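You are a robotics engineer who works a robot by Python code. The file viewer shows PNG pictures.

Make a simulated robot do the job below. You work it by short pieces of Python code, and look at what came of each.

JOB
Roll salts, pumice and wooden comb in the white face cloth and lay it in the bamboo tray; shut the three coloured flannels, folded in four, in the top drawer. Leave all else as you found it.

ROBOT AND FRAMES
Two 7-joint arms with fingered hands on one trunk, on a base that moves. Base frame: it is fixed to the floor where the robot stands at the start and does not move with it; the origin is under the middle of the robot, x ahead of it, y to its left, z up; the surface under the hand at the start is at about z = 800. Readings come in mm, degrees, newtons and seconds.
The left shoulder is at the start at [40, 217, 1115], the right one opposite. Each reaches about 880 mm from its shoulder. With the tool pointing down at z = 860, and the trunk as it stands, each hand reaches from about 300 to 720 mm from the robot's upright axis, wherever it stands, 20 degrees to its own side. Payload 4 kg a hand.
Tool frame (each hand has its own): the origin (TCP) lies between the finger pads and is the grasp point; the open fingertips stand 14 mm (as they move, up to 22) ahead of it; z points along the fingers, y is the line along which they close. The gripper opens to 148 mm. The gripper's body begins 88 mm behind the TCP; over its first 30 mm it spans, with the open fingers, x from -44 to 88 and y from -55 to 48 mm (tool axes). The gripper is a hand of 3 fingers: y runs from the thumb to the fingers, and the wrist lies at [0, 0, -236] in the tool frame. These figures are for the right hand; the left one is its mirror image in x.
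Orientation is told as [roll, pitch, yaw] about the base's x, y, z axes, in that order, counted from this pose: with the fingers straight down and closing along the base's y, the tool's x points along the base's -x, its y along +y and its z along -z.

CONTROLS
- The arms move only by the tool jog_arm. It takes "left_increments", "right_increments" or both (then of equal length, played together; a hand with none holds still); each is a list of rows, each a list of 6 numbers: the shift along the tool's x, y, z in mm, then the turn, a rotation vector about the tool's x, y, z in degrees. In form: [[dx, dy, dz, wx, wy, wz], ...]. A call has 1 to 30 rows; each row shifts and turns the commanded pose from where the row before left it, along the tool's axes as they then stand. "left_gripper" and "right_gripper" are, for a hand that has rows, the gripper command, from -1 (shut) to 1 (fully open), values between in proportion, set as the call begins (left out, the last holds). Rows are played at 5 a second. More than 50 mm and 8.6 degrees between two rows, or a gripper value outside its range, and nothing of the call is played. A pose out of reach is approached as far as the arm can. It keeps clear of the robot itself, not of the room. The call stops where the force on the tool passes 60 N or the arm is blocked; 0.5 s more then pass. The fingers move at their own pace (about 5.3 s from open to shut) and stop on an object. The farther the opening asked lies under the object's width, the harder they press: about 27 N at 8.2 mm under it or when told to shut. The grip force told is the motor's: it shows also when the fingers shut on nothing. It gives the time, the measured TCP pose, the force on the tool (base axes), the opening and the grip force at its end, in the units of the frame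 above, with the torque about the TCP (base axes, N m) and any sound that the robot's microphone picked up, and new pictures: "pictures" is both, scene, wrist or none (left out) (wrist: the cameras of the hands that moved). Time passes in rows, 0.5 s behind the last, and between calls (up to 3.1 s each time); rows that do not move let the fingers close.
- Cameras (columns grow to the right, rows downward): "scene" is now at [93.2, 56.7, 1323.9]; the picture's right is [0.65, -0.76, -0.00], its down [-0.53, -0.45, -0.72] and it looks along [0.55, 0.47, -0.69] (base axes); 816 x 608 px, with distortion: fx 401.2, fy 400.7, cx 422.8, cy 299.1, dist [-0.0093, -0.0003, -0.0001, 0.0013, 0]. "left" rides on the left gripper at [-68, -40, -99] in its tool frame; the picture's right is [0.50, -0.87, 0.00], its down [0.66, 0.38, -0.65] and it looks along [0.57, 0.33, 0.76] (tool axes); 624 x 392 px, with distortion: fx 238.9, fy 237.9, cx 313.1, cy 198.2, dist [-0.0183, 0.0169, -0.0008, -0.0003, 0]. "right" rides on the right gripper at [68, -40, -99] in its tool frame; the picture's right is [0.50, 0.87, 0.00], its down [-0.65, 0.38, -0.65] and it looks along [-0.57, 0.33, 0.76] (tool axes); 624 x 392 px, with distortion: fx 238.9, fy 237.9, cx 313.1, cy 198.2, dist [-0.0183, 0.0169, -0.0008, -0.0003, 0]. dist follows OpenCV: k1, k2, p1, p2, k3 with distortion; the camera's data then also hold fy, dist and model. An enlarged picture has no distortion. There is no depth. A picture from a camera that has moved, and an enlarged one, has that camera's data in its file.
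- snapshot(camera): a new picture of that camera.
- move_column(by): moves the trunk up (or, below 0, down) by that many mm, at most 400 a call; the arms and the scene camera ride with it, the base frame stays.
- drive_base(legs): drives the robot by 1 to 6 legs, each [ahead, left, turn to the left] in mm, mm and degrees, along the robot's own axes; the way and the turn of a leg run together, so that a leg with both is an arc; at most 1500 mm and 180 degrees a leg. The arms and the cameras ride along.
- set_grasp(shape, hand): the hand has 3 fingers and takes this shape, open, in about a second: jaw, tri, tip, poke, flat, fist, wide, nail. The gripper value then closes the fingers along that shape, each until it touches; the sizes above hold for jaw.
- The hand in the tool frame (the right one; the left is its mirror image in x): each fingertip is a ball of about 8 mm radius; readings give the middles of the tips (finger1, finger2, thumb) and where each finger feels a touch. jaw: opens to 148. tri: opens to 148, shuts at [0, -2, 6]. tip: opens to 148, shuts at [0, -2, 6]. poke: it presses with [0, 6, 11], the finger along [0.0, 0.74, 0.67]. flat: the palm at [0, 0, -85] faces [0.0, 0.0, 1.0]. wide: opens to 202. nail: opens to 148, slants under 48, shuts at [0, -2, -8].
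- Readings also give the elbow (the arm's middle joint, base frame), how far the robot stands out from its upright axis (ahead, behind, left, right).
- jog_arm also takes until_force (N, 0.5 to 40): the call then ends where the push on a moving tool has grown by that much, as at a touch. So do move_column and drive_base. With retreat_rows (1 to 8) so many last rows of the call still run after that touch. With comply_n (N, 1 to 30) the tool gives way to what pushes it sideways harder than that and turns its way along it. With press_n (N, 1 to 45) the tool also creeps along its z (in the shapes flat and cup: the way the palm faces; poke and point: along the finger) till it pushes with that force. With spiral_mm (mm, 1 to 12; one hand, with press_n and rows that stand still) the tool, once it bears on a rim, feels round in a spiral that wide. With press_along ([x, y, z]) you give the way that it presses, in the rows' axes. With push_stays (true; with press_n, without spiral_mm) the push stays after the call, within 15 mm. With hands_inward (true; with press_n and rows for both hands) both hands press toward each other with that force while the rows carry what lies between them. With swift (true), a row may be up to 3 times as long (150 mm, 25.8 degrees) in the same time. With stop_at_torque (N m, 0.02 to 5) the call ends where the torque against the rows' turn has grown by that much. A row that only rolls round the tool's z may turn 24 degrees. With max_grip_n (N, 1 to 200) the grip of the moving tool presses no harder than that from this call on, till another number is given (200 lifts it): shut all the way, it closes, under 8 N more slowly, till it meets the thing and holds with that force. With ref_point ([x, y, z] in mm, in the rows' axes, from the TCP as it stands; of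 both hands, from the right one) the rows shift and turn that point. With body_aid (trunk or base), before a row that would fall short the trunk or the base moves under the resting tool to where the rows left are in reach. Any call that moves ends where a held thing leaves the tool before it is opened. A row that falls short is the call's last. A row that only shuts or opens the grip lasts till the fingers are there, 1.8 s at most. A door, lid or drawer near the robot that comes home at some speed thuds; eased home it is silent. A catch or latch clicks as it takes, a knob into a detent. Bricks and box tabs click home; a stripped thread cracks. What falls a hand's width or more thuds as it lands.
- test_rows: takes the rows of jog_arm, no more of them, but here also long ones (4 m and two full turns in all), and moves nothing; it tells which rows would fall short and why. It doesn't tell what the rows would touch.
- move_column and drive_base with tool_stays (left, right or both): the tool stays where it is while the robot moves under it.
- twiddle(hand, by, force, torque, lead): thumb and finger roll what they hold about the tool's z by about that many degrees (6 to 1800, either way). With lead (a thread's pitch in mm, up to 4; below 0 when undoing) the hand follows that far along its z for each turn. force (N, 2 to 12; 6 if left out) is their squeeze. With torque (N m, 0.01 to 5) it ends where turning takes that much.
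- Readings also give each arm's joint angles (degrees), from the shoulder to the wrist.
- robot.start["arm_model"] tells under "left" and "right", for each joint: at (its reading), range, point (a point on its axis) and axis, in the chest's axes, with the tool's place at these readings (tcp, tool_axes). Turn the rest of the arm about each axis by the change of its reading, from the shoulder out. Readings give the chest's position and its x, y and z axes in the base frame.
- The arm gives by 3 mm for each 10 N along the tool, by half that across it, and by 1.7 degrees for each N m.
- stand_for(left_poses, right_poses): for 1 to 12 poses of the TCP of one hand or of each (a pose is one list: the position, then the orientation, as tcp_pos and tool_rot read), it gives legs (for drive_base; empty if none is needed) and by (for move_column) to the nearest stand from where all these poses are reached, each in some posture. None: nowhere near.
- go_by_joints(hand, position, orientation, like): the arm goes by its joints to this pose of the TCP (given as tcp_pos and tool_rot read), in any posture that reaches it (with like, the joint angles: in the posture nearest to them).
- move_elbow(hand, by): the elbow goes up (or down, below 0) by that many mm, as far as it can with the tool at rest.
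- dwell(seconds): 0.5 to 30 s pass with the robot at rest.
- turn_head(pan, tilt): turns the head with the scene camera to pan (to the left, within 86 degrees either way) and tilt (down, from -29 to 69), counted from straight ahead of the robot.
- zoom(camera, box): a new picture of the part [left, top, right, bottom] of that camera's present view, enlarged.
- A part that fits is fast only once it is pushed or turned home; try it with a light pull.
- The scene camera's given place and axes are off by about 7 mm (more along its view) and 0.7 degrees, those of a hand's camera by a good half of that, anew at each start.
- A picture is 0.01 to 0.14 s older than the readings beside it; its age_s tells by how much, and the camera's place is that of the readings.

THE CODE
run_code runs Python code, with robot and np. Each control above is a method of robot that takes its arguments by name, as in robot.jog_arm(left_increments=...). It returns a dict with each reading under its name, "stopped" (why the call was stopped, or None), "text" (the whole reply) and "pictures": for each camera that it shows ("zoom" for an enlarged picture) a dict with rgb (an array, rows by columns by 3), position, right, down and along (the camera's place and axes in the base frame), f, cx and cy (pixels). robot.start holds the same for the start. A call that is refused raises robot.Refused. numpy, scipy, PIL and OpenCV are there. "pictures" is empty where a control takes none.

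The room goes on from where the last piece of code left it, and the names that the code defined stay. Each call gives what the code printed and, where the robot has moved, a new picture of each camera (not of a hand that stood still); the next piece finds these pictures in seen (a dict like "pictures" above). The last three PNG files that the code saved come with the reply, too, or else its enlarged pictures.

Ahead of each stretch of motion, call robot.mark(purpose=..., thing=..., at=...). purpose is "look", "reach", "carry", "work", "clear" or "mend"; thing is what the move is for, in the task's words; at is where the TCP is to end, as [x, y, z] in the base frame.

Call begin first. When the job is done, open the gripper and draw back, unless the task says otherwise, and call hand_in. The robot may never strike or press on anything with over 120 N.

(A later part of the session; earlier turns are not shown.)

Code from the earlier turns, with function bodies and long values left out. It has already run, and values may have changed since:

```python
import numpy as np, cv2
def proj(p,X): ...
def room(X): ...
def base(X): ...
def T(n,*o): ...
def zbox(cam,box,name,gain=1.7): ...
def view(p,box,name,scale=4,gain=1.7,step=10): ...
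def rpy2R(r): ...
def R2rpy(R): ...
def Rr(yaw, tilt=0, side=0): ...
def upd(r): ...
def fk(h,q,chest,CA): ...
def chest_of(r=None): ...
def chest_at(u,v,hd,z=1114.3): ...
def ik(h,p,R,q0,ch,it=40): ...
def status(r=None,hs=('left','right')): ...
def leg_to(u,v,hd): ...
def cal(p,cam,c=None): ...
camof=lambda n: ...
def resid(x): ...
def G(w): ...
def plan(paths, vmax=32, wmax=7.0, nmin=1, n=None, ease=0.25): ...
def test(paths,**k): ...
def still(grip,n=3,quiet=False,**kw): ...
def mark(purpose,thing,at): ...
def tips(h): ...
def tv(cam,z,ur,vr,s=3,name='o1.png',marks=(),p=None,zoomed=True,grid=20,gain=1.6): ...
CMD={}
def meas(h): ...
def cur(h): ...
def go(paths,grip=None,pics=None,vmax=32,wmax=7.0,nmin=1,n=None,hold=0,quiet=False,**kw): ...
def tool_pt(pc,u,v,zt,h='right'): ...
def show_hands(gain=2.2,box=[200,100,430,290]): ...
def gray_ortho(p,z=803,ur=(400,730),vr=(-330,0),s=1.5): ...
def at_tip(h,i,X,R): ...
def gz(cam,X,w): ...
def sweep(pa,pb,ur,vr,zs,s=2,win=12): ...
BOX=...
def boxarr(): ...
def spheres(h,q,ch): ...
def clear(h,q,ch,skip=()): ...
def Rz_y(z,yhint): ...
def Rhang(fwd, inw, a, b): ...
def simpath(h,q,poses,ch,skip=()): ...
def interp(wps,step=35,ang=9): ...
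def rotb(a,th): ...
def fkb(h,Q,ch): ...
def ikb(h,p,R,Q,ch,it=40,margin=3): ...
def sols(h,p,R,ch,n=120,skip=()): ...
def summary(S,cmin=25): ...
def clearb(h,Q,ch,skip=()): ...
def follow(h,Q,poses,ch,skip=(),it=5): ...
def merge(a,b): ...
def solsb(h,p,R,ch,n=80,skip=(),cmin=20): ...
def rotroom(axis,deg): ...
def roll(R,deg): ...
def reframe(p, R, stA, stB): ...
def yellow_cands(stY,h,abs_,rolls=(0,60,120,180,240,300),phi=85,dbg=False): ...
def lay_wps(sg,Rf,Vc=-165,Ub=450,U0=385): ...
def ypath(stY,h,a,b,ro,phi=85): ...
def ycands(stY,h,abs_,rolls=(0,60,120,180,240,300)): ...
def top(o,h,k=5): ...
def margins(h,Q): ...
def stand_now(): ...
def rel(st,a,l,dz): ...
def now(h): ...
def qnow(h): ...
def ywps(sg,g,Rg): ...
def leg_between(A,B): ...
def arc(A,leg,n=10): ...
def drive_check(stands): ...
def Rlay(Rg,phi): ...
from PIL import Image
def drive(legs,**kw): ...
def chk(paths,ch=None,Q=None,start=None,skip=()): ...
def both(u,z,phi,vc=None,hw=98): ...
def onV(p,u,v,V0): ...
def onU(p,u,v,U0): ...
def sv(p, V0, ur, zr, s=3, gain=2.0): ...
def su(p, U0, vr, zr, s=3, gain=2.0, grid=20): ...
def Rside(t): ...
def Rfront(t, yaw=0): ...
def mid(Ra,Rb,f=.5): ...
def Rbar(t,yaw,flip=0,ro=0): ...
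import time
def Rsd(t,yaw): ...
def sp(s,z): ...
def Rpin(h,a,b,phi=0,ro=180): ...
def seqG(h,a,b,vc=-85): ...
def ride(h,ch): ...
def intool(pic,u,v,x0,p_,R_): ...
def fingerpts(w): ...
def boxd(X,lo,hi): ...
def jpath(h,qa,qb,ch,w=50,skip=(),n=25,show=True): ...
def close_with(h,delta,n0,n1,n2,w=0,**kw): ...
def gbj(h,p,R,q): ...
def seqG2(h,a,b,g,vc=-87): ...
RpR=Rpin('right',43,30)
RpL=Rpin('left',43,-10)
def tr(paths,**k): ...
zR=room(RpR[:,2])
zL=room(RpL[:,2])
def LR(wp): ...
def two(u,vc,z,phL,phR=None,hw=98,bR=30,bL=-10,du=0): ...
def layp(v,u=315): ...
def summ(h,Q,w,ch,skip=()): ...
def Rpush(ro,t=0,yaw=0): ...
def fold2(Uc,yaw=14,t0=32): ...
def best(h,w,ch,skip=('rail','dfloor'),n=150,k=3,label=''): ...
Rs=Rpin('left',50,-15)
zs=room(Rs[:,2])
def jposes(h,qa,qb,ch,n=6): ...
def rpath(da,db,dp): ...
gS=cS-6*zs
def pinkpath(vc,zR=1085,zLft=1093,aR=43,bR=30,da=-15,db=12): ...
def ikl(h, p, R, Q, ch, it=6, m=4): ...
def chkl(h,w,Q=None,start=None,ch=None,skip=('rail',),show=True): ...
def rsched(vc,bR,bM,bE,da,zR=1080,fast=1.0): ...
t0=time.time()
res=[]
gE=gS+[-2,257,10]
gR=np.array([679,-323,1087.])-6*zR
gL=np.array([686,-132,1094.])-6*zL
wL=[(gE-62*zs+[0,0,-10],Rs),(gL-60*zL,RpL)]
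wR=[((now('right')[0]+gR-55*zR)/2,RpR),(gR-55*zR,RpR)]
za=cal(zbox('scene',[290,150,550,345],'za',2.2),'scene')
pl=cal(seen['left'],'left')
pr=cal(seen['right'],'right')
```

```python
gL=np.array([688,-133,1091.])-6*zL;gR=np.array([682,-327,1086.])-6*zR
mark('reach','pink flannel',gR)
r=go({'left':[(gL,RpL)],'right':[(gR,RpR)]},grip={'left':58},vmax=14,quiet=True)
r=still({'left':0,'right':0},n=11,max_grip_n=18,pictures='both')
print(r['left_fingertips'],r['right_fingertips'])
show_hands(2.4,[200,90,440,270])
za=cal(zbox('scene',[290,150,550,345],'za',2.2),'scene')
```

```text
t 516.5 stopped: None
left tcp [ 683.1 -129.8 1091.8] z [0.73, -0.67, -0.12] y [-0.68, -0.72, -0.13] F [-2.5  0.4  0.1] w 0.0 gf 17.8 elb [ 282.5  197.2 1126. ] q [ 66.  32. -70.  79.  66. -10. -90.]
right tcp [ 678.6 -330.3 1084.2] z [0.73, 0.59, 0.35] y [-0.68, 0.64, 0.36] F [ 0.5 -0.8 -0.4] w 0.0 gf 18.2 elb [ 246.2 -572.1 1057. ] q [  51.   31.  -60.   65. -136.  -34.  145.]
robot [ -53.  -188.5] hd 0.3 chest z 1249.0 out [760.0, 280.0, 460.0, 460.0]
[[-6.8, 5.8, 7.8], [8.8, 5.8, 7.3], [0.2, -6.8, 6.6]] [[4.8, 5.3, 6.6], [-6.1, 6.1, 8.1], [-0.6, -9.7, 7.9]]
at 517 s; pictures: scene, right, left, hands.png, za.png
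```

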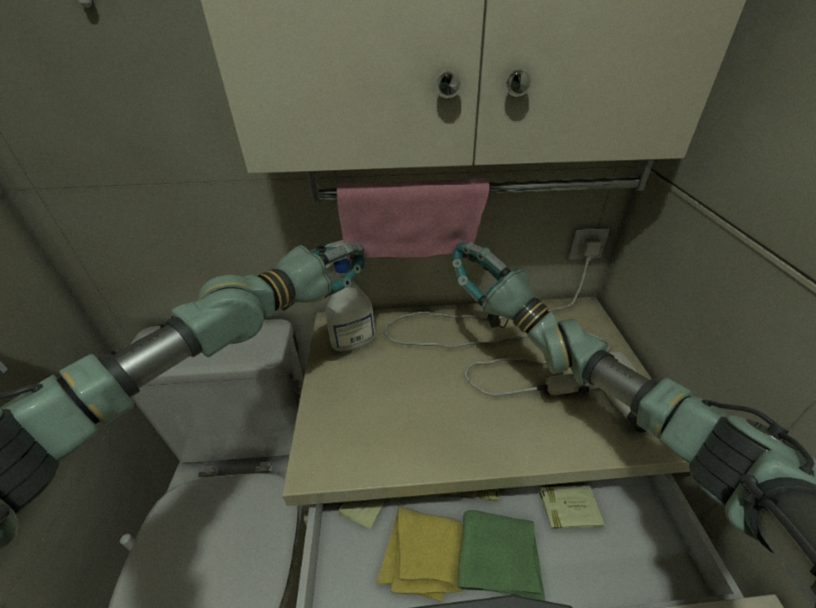

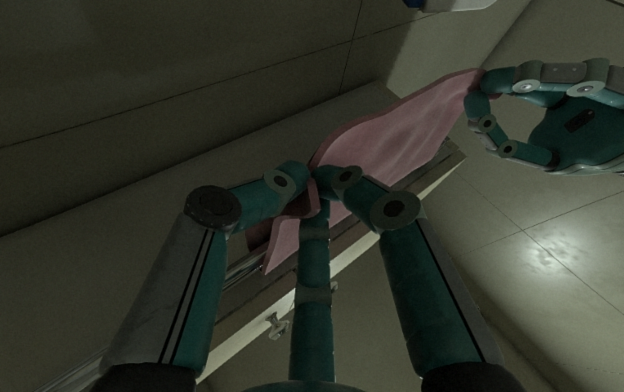

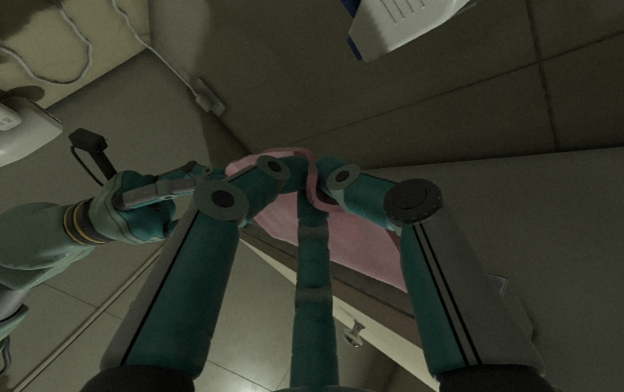

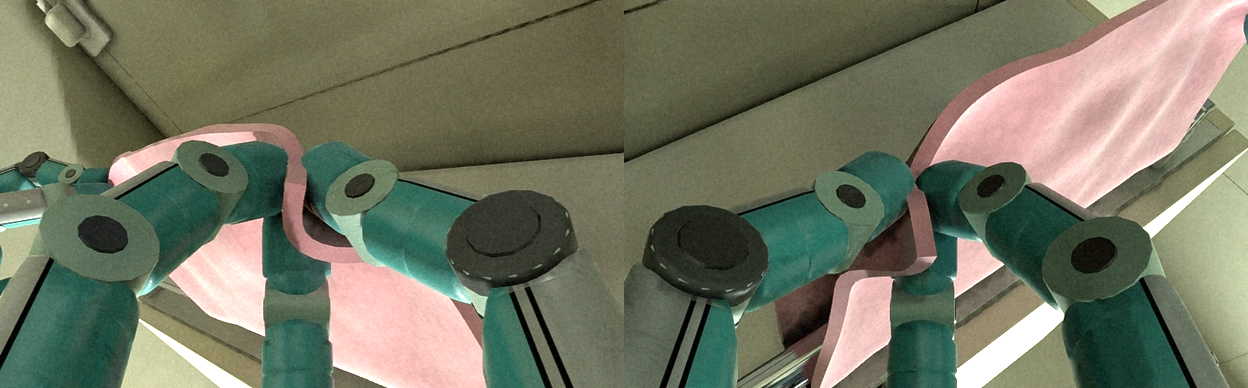

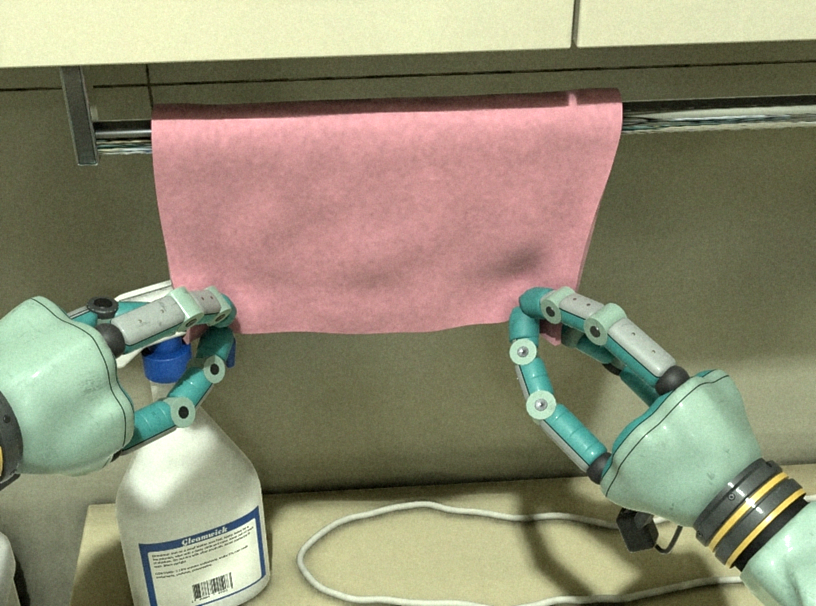

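```python
def two2(u,vc,z,phL,phR,aR,bR,hw=97.5,du=0):
    RL=Rpin('left',43,-10,phL);RR=Rpin('right',aR,bR,phR)
    return (np.array([u,vc+hw,z])-6*room(RL[:,2]),RL),(np.array([u+du,vc-hw,z])-6*room(RR[:,2]),RR)
wp=[two2(610,-200,1086,24,24,36,20),two2(545,-128,1066,50,58,31,10),two2(450,-105,1042,66,82,31,10),two2(356,-87,1028,78,92,31,3),two2(350,-87,988,78,92,31,3)]
wq=[two2(450,-87,948,76,86,36,-5,99),two2(587,-87,893,72,80,40,-5,99),two2(550,-87,897,75,82,41,-5,99),two2(500,-86,878,82,86,42,-5,99),two2(440,-85,832,90,92,43,-5,99)]
W=LR(wp+wq);chkl('right',W['right']);chkl('left',W['left']);tr(LR(wp),vmax=22)
mark('carry','pink flannel',wp[-1][0][0])
r=go(LR(wp[:2]),vmax=20,wmax=6,pics='both')
```

```text
[ 605. -301. 1087.] err 0 cl 74 jump 14 [  39.   33.  -36.  104. -153.   40.  123.] [ 204. -589. 1022.]
[ 542. -229. 1070.] err 0 cl 82 jump 8 [  61.   29.  -51.  107. -151.   88.  128.] [ 283. -560. 1107.]
[ 449. -206. 1047.] err 0 cl 112 jump 4 [  63.   27.  -53.  110. -141.  104.  136.] [ 293. -549. 1115.]
[ 356. -188. 1033.] err 0 cl 122 jump 2 [  61.   26.  -53.  119. -135.  110.  140.] [ 288. -543. 1099.]
[ 350. -188.  993.] err 0 cl 124 jump 2 [  55.   27.  -55.  120. -138.  107.  139.] [ 271. -547. 1073.]
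[ 450. -190.  953.] err 0 cl 123 jump 5 [  55.   25.  -55.   95. -130.   94.  112.] [ 275. -533. 1068.]
[ 587. -190.  898.] err 0 cl 114 jump 8 [  61.   11.  -52.   48. -121.   83.   79.] [ 311. -448. 1090.]
[ 550. -190.  902.] err 0 cl 116 jump 8 [  57.   16.  -52.   62. -122.   85.   87.] [ 294. -479. 1070.]
[ 500. -189.  882.] err 0 cl 102 jump 4 [  51.   19.  -52.   73. -123.   85.   94.] [ 270. -502. 1043.]
[ 441. -188.  836.] err 0 cl 60 jump 2 [  43.   21.  -52.   79. -122.   84.   97.] [ 236. -515. 1008.]
[ 606.  -98. 1088.] err 0 cl 86 jump 6 [ 69.  42. -69.  95.  80. -37. -66.] [ 259.  251. 1155.]
[ 543.  -26. 1070.] err 0 cl 55 jump 6 [ 76.  51. -74.  95. 116. -56. -65.] [ 228.  296. 1196.]
[ 449.   -3. 1046.] err 0 cl 33 jump 2 [ 77.  60. -78. 106. 126. -64. -54.] [ 187.  330. 1208.]
[ 356.   15. 1032.] err 0 cl 28 jump 2 [ 76.  69. -81. 117. 132. -67. -48.] [ 139.  359. 1216.]
[350.  15. 992.] err 0 cl 23 jump 2 [ 71.  69. -82. 117. 128. -62. -52.] [ 135.  359. 1201.]
[450.  16. 952.] err 0 cl 14 jump 4 [ 69.  56. -81.  93. 133. -66. -64.] [ 198.  315. 1171.]
[586.  16. 897.] err 0 cl 34 jump 9 [ 68.  31. -76.  43. 142. -80. -87.] [ 289.  195. 1135.]
[550.  16. 901.] err 0 cl 103 jump 8 [ 67.  38. -78.  58. 140. -76. -80.] [ 266.  233. 1137.]
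[500.  17. 882.] err 0 cl 81 jump 3 [ 65.  43. -81.  66. 141. -76. -74.] [ 247.  255. 1133.]
[441.  18. 836.] err 0 cl 69 jump 1 [ 60.  45. -83.  71. 142. -75. -71.] [ 226.  267. 1113.]
24 rows: every row is in reach
left 
t 520.9 stopped: None
left tcp [ 543.   -26.2 1068.9] z [0.38, -0.68, -0.63] y [-0.54, -0.72, 0.44] F [-1.5  0.1  0. ] w 0.0 gf 18.0 elb [ 224.1  297.4 1194. ] q [ 75.  52. -72.  96. 115. -57. -65.]
right tcp [ 540.9 -229.5 1069.9] z [0.53, 0.51, -0.68] y [-0.15, 0.85, 0.51] F [1.  0.2 0.1] w 0.0 gf 17.5 elb [ 281.9 -565.6 1112. ] q [  62.   30.  -52.  108. -150.   87.  129.]
robot [ -53.  -188.5] hd 0.3 chest z 1249.4 out [620.0, 280.0, 560.0, 450.0]
at 521 s; pictures: scene, right, left
```

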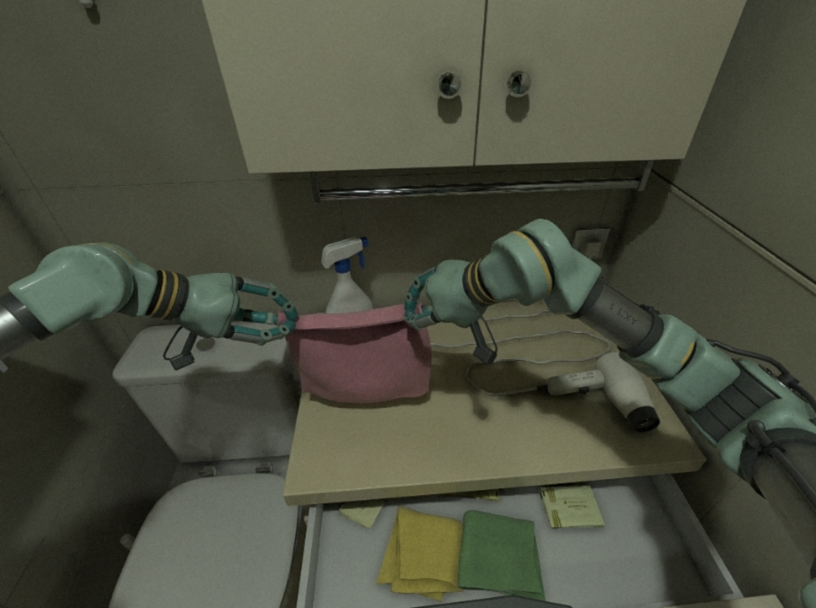

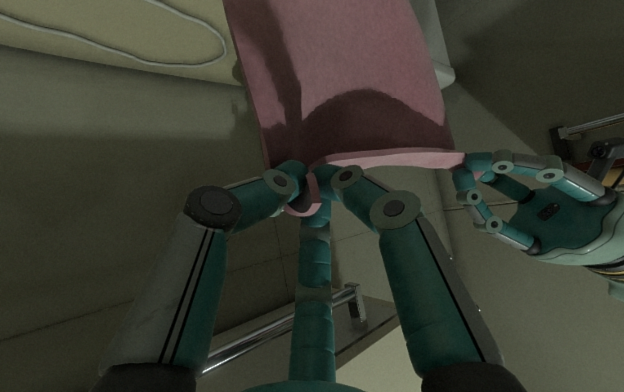

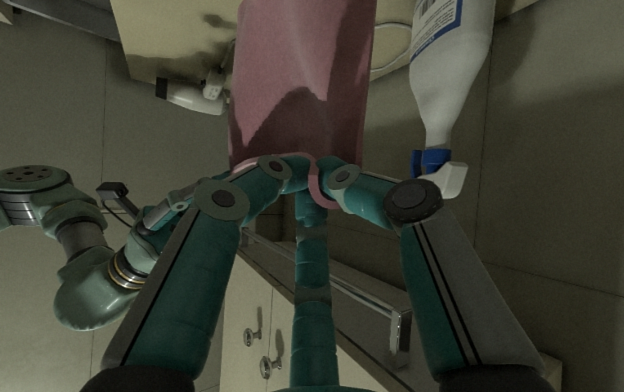

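```python
r=upd(robot.move_elbow(hand='left',by=45));CMD.clear();status(r,['left'])
W=LR(wp[2:]+wq);chkl('left',W['left'])
r=go(LR(wp[2:]),vmax=20,wmax=6,pics='both',hold=1)
```

```text
t 524.0 stopped: None
left tcp [ 543.1  -26.3 1069.1] z [0.38, -0.68, -0.63] y [-0.54, -0.72, 0.45] F [-1.6 -0.4  0.1] w 0.0 gf 17.6 elb [ 226.   301.1 1234. ] q [ 87.  53. -90.  96. 121. -46. -71.]
robot [ -53.  -188.5] hd 0.3 chest z 1247.0 out [620.0, 280.0, 560.0, 460.0]
[ 449.   -3. 1046.] err 0 cl 57 jump 2 [ 89.  60. -95. 106. 130. -55. -60.] [ 190.  332. 1242.]
[ 356.   15. 1032.] err 0 cl 52 jump 2 [ 91.  69. -99. 117. 135. -61. -53.] [ 143.  360. 1244.]
[350.  15. 992.] err 0 cl 41 jump 2 [  85.   68. -100.  117.  130.  -55.  -57.] [ 143.  359. 1229.]
[450.  16. 952.] err 0 cl 34 jump 4 [ 80.  56. -97.  93. 138. -59. -71.] [ 207.  316. 1203.]
[586.  16. 897.] err 0 cl 46 jump 9 [ 73.  32. -89.  43. 152. -75. -92.] [ 293.  198. 1151.]
[550.  16. 901.] err 0 cl 102 jump 8 [ 73.  39. -92.  58. 149. -70. -85.] [ 273.  236. 1160.]
[500.  17. 882.] err 0 cl 81 jump 3 [ 72.  43. -95.  66. 150. -70. -80.] [ 256.  257. 1157.]
[441.  18. 836.] err 0 cl 68 jump 1 [ 68.  45. -97.  71. 150. -68. -78.] [ 239.  268. 1138.]
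t 527.7 stopped: None
left tcp [349.8  15.3 992.3] z [0.04, -0.67, -0.74] y [-0.26, -0.73, 0.64] F [-1.2 -0.1  0.9] w 0.0 gf 18.4 elb [ 138.5  359.1 1232. ] q [  86.   69. -100.  118.  129.  -55.  -56.]
right tcp [ 349.9 -186.6  993. ] z [-0.0, 0.52, -0.85] y [0.06, 0.85, 0.52] F [ 1.4 -0.1 -0.4] w 0.0 gf 18.3 elb [ 271.  -551.5 1078. ] q [  56.   28.  -56.  120. -137.  105.  141.]
robot [ -53.  -188.5] hd 0.3 chest z 1249.2 out [470.0, 280.0, 620.0, 440.0]
at 528 s; pictures: scene, right, left
```

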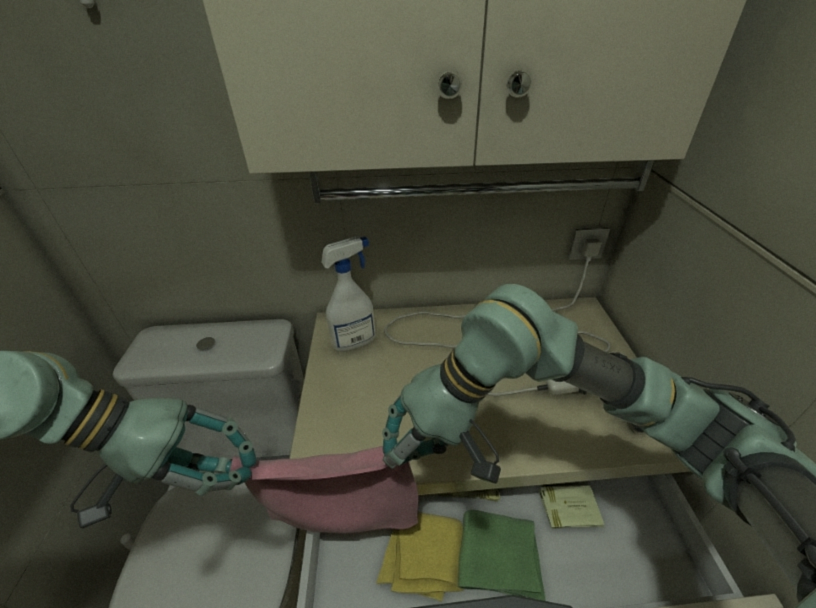

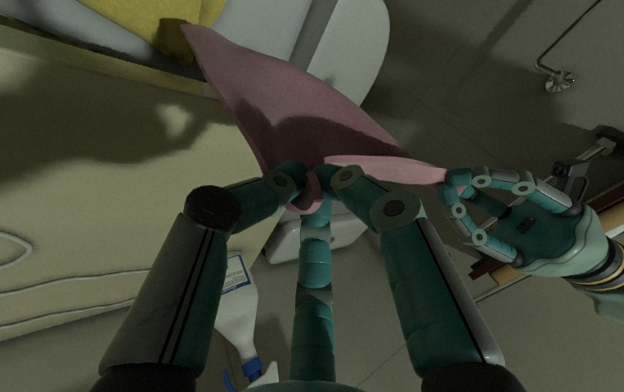

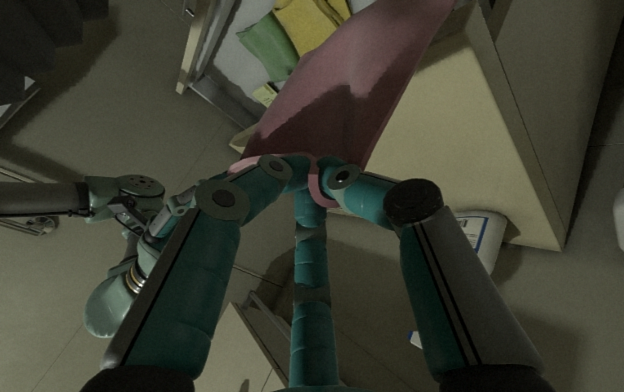

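```python
wq=[two2(450,-87,948,76,86,36,-5,99),two2(592,-87,893,70,78,40,-5,99),two2(555,-87,897,74,82,41,-5,99),two2(502,-86,878,82,86,42,-5,99)]
tr(LR(wq),vmax=18)
mark('work','pink flannel',[440,15,836])
r=go(LR(wq),vmax=18,wmax=6,pics='both',hold=1)
tv('scene',803,(370,600),(-260,90),s=2.6,name='o1.png')
```

```text
23 rows: every row is in reach
left 
t 533.1 stopped: None
left tcp [502.5  16.  882.3] z [-0.02, -0.67, -0.74] y [-0.22, -0.72, 0.66] F [-0.5 -0.7  0.2] w 0.0 gf 18.2 elb [ 244.7  256.2 1135. ] q [ 66.  43. -81.  67. 141. -76. -73.]
right tcp [ 502.3 -189.4  882. ] z [-0.01, 0.67, -0.74] y [-0.11, 0.74, 0.66] F [1.8 0.3 0.3] w 0.0 gf 18.2 elb [ 270.5 -508.1 1047. ] q [  52.   20.  -54.   74. -121.   83.   96.]
robot [ -53.  -188.5] hd 0.3 chest z 1248.5 out [620.0, 280.0, 510.0, 400.0]
at 533 s; pictures: scene, right, left, o1.png
```

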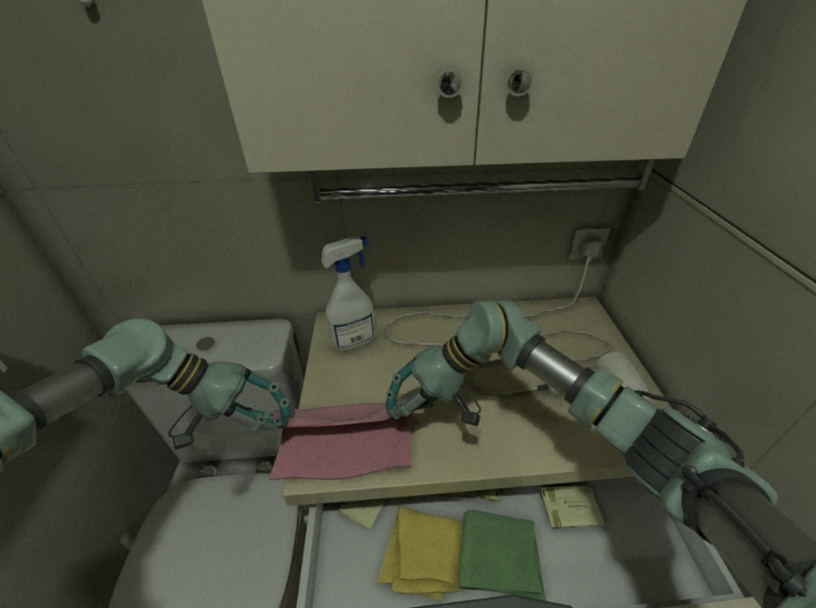

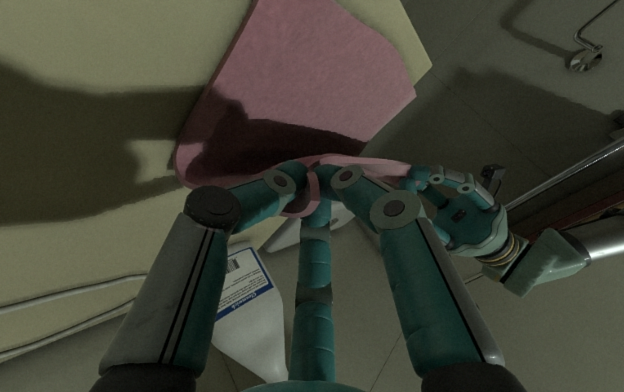

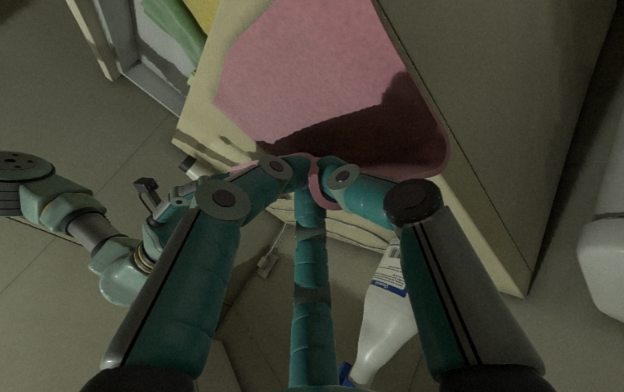

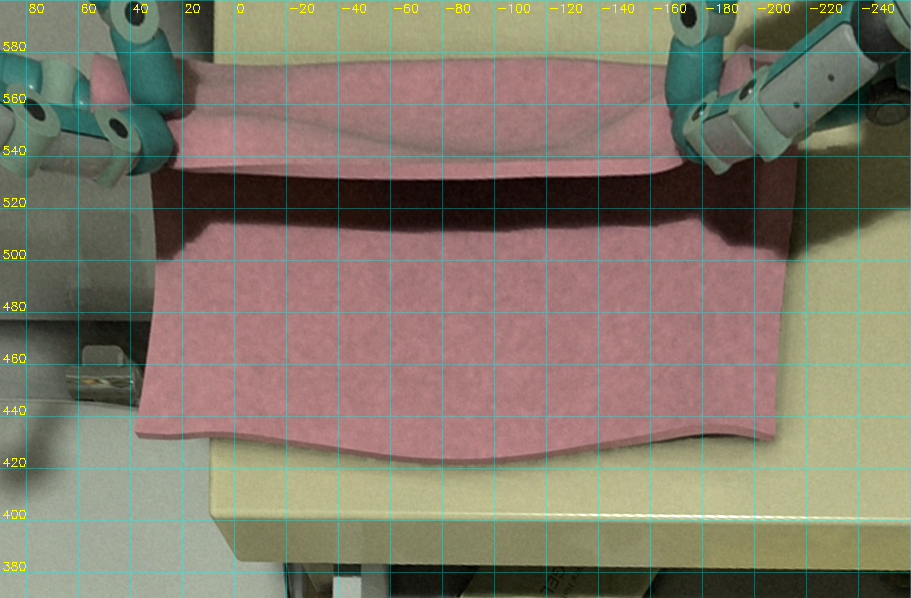

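```python
import inspect
status()
print(BOX)
print(CMD.keys())
```

```text
t 533.1 stopped: None
left tcp [502.5  16.  882.3] z [-0.02, -0.67, -0.74] y [-0.22, -0.72, 0.66] F [-0.5 -0.7  0.2] w 0.0 gf 18.2 elb [ 244.7  256.2 1135. ] q [ 66.  43. -81.  67. 141. -76. -73.]
right tcp [ 502.3 -189.4  882. ] z [-0.01, 0.67, -0.74] y [-0.11, 0.74, 0.66] F [1.8 0.3 0.3] w 0.0 gf 18.2 elb [ 270.5 -508.1 1047. ] q [  52.   20.  -54.   74. -121.   83.   96.]
robot [ -53.  -188.5] hd 0.3 chest z 1248.5 out [620.0, 280.0, 510.0, 400.0]
{'counter': ([399, -735, 762], [875, 9, 800]), 'tank': ([671, 70, 0], [875, 450, 828]), 'bowl': ([188, 75, 0], [700, 465, 435]), 'shelf': ([186, 408, 1070], [590, 582, 1137]), 'yrail': ([226, 408, 1002], [540, 582, 1030]), 'cab': ([680, -735, 1245], [875, 12, 1900]), 'rail': ([688, -660, 1183], [715, -75, 1250]), 'spray': ([728, -152, 800], [812, -42, 1066]), 'dryer': ([460, -743, 800], [680, -620, 885]), 'dryerh': ([555, -640, 800], [615, -505, 850]), 'paper': ([10, 470, 770], [190, 582, 875]), 'lwall': ([-2000, 582, 0], [2000, 900, 3000]), 'rwall': ([-2000, -1100, 0], [2000, -743, 3000]), 'bwall': ([875, -2000, 0], [1200, 2000, 3000]), 'dfront': ([186, -730, 639], [224, 3, 760]), 'dleft': ([216, -48, 650], [430, -28, 741]), 'dhandle': ([146, -468, 691], [186, -262, 705]), 'cabinet': ([428, -730, 0], [875, 5, 762]), 'dfloor': ([216, -690, 640], [700, -40, 691])}
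dict_keys([])
at 533 s; pictures: none, as the robot has not moved
```

```python
p=robot.snapshot(camera='scene')['pictures']['scene']
Image.fromarray(p['rgb']).save('o2.png')
tv('scene',803,(380,700),(-300,120),s=2.2,name='o1.png')
wp=[two2(444,-86,832,90,92,43,-5,99)]
print(wp)
chk(LR(wp))
tr(LR(wp))
```

```text
[((array([444.7,  17. , 836.4]), array([[ 1. ,  0.1,  0. ],
       [ 0.1, -0.7, -0.7],
       [ 0. ,  0.7, -0.7]])), (array([ 444.5, -189.1,  836.4]), array([[-0.9, -0.2, -0.2],
       [-0.3,  0.7,  0.6],
       [ 0. ,  0.7, -0.7]])))]
left [445.  17. 836.] {'err': 0, 'cl': 71, 'lim': 21, 'jump': 2, 'tot': 5} [ 61.  44. -83.  70. 143. -76. -71.] elb [ 229.  265. 1113.]
right [ 445. -189.  836.] {'err': 0, 'cl': 60, 'lim': 44, 'jump': 2, 'tot': 7} [  45.   22.  -54.   78. -120.   82.   98.] elb [ 241. -517. 1015.]
4 rows: every row is in reach
left
at 533 s; pictures: scene, o2.png, o1.png
```

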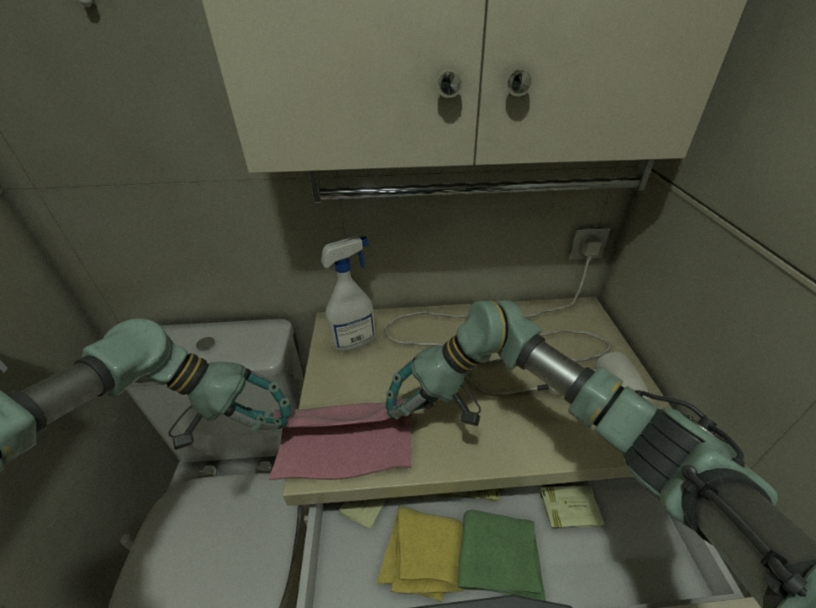

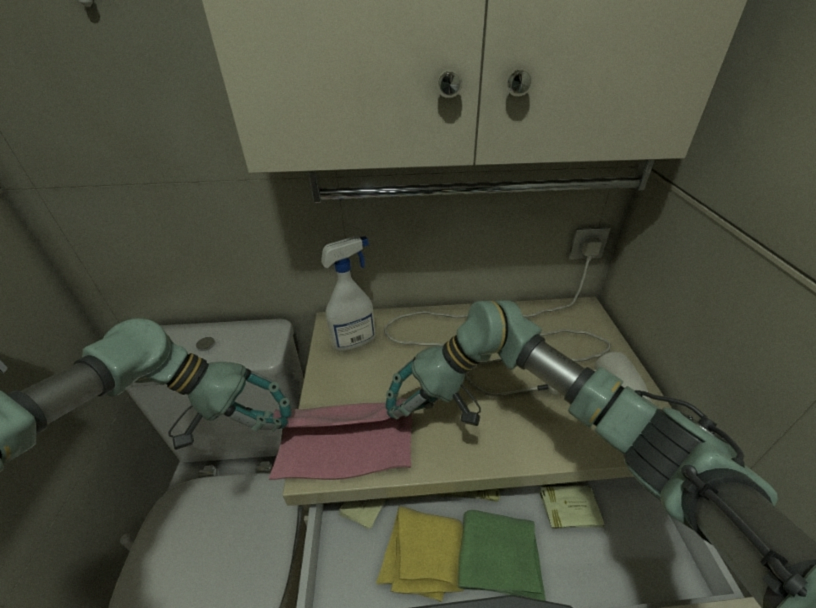

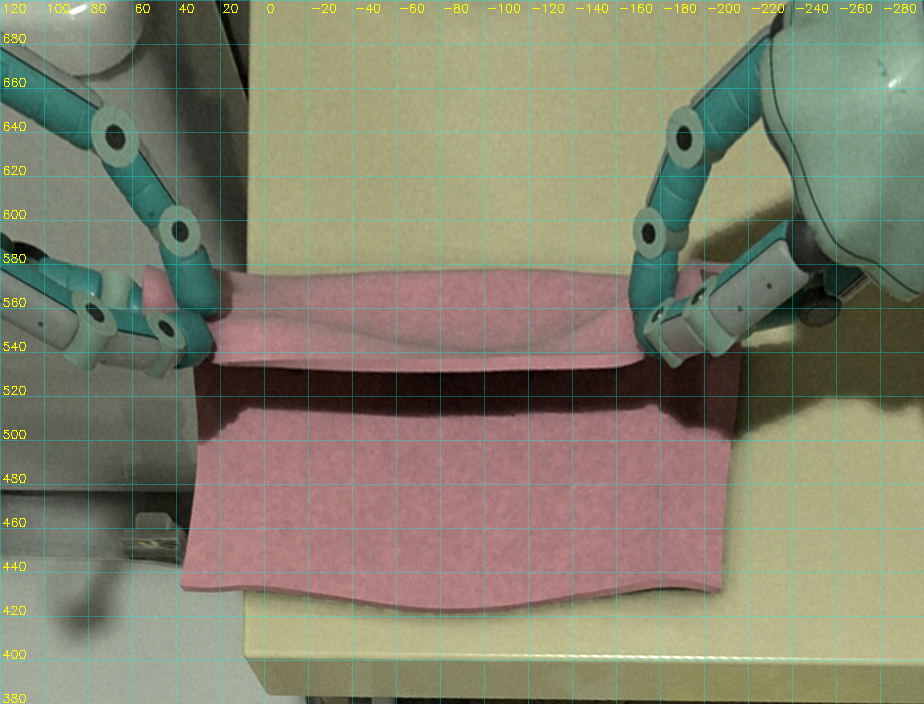

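```python
mark('work','pink flannel: first fold',[444,17,836])
wp=[two2(470,-86,862,90,92,43,-5,98.5),two2(444,-86,832,90,92,43,-5,99)]
go(LR(wp),vmax=16)
tv('scene',810,(380,700),(-300,120),s=2.2,name='o1.png')
print(tips('left'),tips('right'))
```

```text
t 535.1 stopped: None
left tcp [444.4  17.2 836.6] z [-0.12, -0.67, -0.73] y [-0.13, -0.72, 0.68] F [-1.   0.2  0.2] w 0.0 gf 18.1 elb [ 226.1  268.  1118. ] q [ 61.  45. -85.  71. 143. -74. -72.]
right tcp [ 444.1 -188.8  836.9] z [-0.09, 0.68, -0.73] y [-0.04, 0.73, 0.68] F [ 2.  -0.6  0.8] w 0.0 gf 17.4 elb [ 239.5 -520.9 1015. ] q [  45.   23.  -55.   80. -120.   82.   99.]
robot [ -53.  -188.5] hd 0.3 chest z 1248.1 out [590.0, 280.0, 520.0, 410.0]
[[436.5  10.8 834.7]
 [449.4   6.6 836.1]
 [444.1  18.3 826.4]] [[ 438.  -181.4  834.9]
 [ 447.7 -179.7  836.3]
 [ 444.4 -190.5  824.5]]
at 535 s; pictures: scene, right, left, o1.png
```

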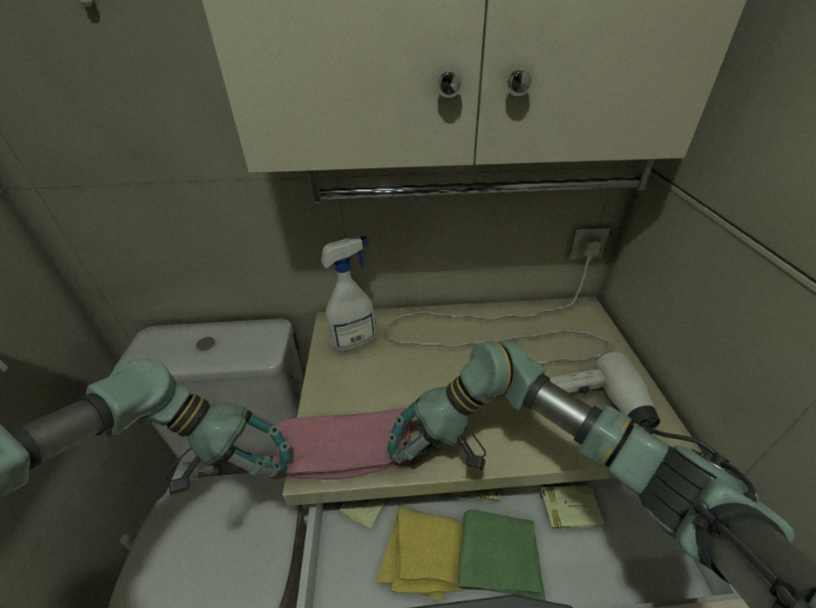

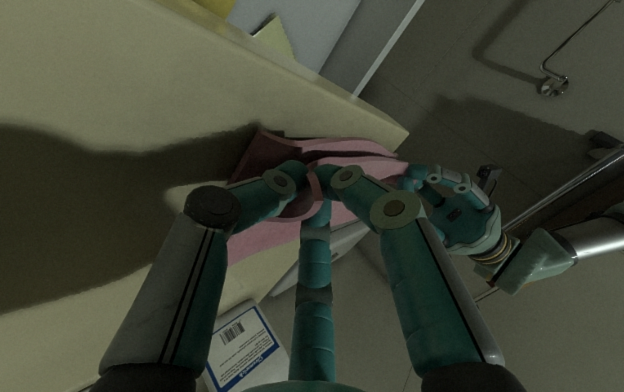

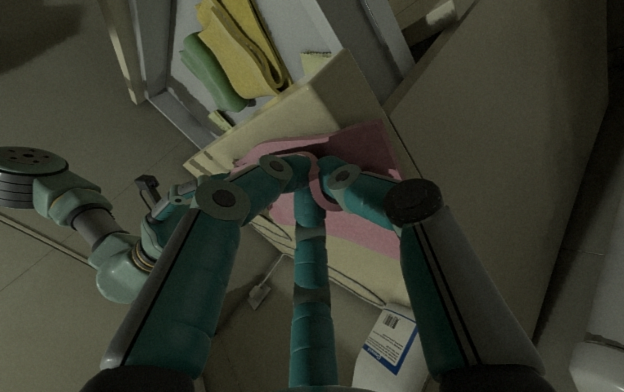

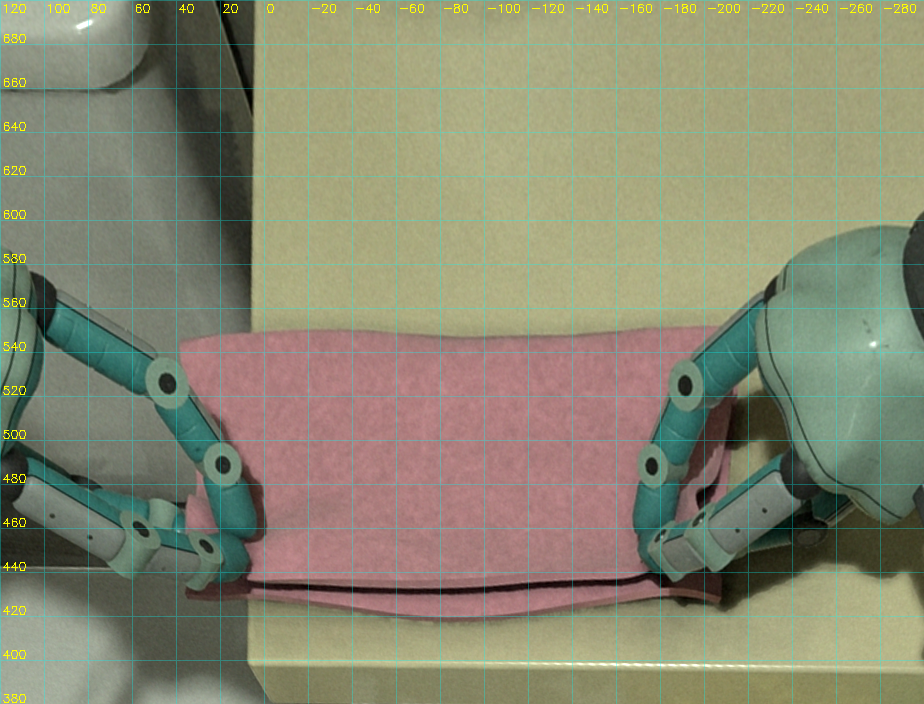

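```python
pL,RL=now('left');pR,RR=now('right')
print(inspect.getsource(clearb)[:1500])
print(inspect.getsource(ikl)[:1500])
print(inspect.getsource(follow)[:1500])
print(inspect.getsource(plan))
wl=[(pL+[2,36,0],RL),(pL+[22,70,-4],mid(RL,Rside(25),0.6))]
wr=[(pR+[0,-36,0],RR),(pR+[0,-75,35],RR)]
chk({'left':wl,'right':wr})
for cand in ([450,-400,1000],[430,-420,1020],[400,-420,1050]):
    for Rr in (RR,rotroom([0,0,1],-30)@RR,rotroom([0,0,1],-50)@RR):
        o=chk({'right':wr[1:]+[(cand,Rr)]})
```

```text
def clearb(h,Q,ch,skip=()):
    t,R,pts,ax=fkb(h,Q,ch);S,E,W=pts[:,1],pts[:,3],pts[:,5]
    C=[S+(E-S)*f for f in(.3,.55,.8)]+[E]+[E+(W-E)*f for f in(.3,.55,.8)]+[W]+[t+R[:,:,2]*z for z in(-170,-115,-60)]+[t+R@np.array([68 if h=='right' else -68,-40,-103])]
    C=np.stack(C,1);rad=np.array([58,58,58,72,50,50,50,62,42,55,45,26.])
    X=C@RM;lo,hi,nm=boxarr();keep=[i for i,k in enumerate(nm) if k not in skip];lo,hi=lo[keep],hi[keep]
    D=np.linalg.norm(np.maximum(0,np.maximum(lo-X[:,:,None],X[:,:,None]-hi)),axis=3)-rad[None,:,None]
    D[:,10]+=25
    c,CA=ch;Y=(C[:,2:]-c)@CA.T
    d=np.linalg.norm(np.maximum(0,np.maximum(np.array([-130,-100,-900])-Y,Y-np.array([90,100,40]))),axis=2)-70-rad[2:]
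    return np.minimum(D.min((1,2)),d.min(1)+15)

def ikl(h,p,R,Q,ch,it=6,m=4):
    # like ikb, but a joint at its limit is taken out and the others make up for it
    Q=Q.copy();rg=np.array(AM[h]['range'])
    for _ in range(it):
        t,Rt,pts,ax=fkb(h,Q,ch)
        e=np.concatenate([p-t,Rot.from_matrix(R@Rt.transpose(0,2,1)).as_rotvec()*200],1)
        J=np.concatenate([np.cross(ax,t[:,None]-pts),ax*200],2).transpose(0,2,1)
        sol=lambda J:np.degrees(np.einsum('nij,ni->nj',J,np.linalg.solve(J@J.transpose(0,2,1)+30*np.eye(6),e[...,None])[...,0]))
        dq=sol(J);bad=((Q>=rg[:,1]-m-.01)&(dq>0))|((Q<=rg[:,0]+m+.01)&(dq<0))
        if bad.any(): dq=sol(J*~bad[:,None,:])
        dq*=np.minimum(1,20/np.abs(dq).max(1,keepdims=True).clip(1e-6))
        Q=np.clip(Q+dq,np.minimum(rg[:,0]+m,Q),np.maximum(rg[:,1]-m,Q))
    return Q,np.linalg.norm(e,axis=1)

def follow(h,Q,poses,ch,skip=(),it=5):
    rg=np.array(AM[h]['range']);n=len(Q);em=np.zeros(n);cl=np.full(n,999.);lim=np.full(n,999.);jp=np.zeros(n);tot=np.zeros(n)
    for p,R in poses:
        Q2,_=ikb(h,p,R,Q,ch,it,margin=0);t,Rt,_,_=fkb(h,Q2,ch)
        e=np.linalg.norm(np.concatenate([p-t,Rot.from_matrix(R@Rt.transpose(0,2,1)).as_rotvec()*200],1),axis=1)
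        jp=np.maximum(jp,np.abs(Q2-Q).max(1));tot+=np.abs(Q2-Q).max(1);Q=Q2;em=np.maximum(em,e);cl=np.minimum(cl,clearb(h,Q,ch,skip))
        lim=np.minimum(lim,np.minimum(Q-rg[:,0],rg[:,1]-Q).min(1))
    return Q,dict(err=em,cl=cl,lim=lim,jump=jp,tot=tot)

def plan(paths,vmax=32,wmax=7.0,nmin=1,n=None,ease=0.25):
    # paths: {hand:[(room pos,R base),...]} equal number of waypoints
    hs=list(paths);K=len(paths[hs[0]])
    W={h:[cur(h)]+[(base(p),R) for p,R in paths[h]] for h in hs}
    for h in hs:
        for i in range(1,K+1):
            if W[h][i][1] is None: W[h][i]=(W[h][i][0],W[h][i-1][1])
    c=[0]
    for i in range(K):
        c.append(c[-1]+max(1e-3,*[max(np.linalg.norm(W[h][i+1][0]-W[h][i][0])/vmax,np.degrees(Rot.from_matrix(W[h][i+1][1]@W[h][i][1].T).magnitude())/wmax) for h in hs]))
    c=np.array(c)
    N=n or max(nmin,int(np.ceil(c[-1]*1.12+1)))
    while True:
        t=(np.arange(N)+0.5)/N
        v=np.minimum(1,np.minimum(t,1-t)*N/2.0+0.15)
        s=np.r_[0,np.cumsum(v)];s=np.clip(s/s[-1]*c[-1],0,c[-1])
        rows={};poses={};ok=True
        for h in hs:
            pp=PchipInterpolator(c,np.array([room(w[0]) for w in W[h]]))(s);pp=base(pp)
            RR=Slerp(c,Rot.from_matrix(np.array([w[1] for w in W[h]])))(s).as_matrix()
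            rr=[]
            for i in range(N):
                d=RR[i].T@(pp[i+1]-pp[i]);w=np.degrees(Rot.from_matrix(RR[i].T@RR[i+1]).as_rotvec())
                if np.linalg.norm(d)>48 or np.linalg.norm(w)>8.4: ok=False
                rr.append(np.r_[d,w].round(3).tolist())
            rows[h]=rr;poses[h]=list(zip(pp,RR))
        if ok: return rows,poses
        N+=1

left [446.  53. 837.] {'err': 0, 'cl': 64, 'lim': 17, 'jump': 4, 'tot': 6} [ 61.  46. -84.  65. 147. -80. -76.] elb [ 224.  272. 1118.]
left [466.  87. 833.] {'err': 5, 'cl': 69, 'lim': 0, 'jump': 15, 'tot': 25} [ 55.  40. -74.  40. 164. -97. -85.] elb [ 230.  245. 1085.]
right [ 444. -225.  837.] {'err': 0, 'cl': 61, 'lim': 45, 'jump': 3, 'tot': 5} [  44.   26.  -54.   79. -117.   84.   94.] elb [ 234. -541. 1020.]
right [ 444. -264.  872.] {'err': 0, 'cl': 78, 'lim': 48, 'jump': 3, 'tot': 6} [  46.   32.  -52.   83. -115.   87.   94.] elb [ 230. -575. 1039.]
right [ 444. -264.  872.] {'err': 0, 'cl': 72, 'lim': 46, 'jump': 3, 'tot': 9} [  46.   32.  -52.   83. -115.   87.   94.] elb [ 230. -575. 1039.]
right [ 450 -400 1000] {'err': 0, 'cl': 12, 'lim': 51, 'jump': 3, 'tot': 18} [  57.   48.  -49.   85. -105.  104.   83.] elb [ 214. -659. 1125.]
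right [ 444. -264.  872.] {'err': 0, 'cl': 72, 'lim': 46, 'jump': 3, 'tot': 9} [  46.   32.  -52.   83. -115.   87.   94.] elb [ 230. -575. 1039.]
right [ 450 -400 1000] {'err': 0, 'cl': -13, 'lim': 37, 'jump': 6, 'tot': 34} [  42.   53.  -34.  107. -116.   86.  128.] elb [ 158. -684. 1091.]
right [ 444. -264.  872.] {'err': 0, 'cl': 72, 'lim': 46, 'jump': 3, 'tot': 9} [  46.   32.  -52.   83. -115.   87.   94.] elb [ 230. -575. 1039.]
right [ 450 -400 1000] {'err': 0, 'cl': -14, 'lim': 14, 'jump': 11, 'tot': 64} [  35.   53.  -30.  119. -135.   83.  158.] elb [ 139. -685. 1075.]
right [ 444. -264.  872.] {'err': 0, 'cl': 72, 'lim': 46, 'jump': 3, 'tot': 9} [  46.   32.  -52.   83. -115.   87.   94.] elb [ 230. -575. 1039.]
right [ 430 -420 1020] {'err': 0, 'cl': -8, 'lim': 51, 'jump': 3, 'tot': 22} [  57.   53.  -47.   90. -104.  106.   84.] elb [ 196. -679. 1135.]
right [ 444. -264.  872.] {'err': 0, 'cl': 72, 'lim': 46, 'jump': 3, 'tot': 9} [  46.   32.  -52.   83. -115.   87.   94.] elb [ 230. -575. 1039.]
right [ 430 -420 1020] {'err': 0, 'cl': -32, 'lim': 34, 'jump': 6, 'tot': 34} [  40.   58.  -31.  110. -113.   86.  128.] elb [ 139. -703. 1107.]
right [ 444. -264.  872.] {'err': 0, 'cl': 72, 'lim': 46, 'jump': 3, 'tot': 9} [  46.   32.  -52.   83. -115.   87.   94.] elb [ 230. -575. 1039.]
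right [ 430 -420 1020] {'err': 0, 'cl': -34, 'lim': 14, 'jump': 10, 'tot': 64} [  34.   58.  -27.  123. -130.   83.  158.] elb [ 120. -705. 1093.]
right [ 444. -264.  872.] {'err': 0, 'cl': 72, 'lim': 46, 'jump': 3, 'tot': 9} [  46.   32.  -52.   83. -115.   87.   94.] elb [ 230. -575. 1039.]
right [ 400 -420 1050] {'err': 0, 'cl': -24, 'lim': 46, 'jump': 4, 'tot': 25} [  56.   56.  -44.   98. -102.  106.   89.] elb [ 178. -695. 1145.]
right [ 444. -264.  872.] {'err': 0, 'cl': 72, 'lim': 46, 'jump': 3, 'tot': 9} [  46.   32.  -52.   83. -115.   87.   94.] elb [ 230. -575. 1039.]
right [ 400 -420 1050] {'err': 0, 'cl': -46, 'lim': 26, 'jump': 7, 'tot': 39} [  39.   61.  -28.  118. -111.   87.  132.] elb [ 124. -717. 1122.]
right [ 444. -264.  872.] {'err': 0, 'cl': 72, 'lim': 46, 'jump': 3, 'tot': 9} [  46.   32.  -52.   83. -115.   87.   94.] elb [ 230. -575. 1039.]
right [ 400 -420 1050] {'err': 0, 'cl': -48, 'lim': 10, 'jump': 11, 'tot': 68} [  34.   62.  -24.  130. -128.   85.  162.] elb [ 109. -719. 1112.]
at 535 s; pictures: none, as the robot has not moved
```

```python
def sph(h,Q,ch):
    t,R,pts,ax=fkb(h,np.atleast_2d(Q),ch);S,E,W=pts[:,1],pts[:,3],pts[:,5]
    C=[S+(E-S)*f for f in(.55,.8)]+[E]+[E+(W-E)*f for f in(.3,.55,.8)]+[W]+[t+R[:,:,2]*z for z in(-170,-115,-60,-10)]+[t+R@np.array([68 if h=='right' else -68,-40,-103])]
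    return np.stack(C,1),np.array([58,58,72,50,50,50,62,42,55,55,40,26.])
def selfmo(h,Q,dz,ch):
    # move elbow by dz with tool fixed
    Q=np.atleast_2d(Q).copy();t0,R0,pts,_=fkb(h,Q,ch);z0=pts[0,3,2]
    for _ in range(200):
        t,Rt,pts,ax=fkb(h,Q,ch)
        if (pts[0,3,2]-z0)*np.sign(dz)>=abs(dz):break
        J=np.concatenate([np.cross(ax,t[:,None]-pts),ax*200],2).transpose(0,2,1)[0]
        nv=np.linalg.svd(J)[2][-1]
        z1=fkb(h,Q+nv*0.1,ch)[2][0,3,2]
        Q=Q+nv*1.0*np.sign((z1-pts[0,3,2])*dz);Q,_=ikb(h,t0[0],R0[0],Q,ch,2,margin=0)
    return Q
ch=chest_of()
Uc=488
Q,_,_=chkl('left',wl[:1])
for dz in(-40,-70,-100):
    Q1=selfmo('left',Q,dz,ch);print(dz,Q1.round(),room(fkb('left',Q1,ch)[2][0,3]).round())
Q1=selfmo('left',Q,-80,ch)
seq=[([Uc-10,66,816],Rsd(30,6)),([Uc,12,811],Rsd(30,6)),([Uc,36,868],Rsd(58,6)),([Uc,58,930],Rsd(80,6)),([Uc-5,-10,926],Rsd(94,6)),([Uc-10,-30,895],Rsd(112,6)),([Uc-14,-50,840],Rsd(130,6)),([Uc-14,-90,880],Rsd(125,6)),([Uc-14,-30,950],Rsd(70,3)),([Uc-8,60,850],Rsd(30,0)),([Uc-8,10,830],Rsd(28,0)),([Uc-8,10,925],Rsd(35,0)),([400,-250,925],Rsd(40,-4)),([300,-515,880],Rsd(44,-8)),([292,-515,830],Rsd(44,-8)),([292,-455,737],Rsd(55,-8)),([292,-455,737],Rsd(78,-8)),([292,-455,850],Rsd(78,-8))]
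seq=[(np.array(p,float),R) for p,R in seq]
chkl('left',seq,Q=Q1,start=wl[0],skip=('rail','counter','dfloor'))
```

```text
[446.  53. 837.] err 0 cl 64 jump 4 [ 61.  46. -84.  65. 147. -80. -76.] [ 224.  272. 1118.]
-40 [[ 50.  43. -60.  65. 136. -92. -66.]] [ 208.  262. 1077.]
-70 [[  43.   39.  -43.   65.  129. -103.  -59.]] [ 200.  246. 1047.]
-100 [[  38.   33.  -26.   65.  123. -117.  -52.]] [ 195.  218. 1017.]
[478.  66. 816.] err 0 cl 93 jump 5 [  38.   33.  -27.   45.  134. -102.  -70.] [ 195.  217. 1016.]
[488.  12. 811.] err 0 cl 78 jump 2 [ 37.  29. -28.  50. 129. -95. -68.] [ 198.  196. 1003.]
[488.  36. 868.] err 0 cl 90 jump 7 [ 46.  39. -43.  78. 112. -97. -33.] [ 209.  245. 1057.]
[488.  58. 930.] err 0 cl 87 jump 6 [  62.   40.  -58.   86.  113. -115.   -7.] [ 250.  246. 1121.]
[483. -10. 926.] err 0 cl 104 jump 5 [  69.   28.  -72.   86.  113. -125.   13.] [ 298.  180. 1138.]
[478. -30. 895.] err 0 cl 154 jump 4 [  73.   17.  -86.   77.  114. -134.   25.] [ 325.  107. 1143.]
[474. -50. 840.] err 0 cl 104 jump 8 [  68.    0.  -95.   53.  110. -140.   26.] [ 320.    3. 1109.]
[474. -90. 880.] err 0 cl 118 jump 3 [  73.   -1.  -95.   58.  119. -142.   31.] [ 330.   -4. 1139.]
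[474. -30. 950.] err 0 cl 116 jump 6 [  59.   35.  -53.   92.  114. -112.   -3.] [ 259.  220. 1102.]
[480.  60. 850.] err 0 cl 86 jump 11 [  42.   33.  -28.   45.  138. -111.  -65.] [ 212.  216. 1032.]
[480.  10. 830.] err 0 cl 92 jump 2 [  40.   28.  -27.   47.  134. -105.  -67.] [ 211.  191. 1012.]
[480.  10. 925.] err 0 cl 100 jump 7 [  42.   37.  -32.   71.  133. -102.  -45.] [ 203.  238. 1043.]
[ 400. -250.  925.] err 0 cl 103 jump 4 [ 41.  18. -46.  97. 102. -88. -16.] [228. 123. 993.]
[ 300. -515.  880.] err 0 cl 11 jump 3 [ 38. -17. -61.  75.  73. -80. -10.] [ 204. -101.  988.]
[ 292. -515.  830.] err 0 cl -4 jump 3 [ 34. -17. -62.  70.  69. -73. -18.] [ 185. -101.  973.]
[ 292. -455.  737.] err 0 cl -8 jump 1 [ 31. -13. -65.  65.  65. -73. -20.] [176. -78. 957.]
[ 292. -455.  737.] err 64 cl -7 jump 21 [ 50. -19. -94.  54.  79. -82.   9.] [ 237. -117. 1030.]
[ 292. -455.  850.] err 59 cl 42 jump 17 [  69.  -19. -100.   70.   97.  -84.   22.] [ 294. -116. 1123.]
at 535 s; pictures: none, as the robot has not moved
```

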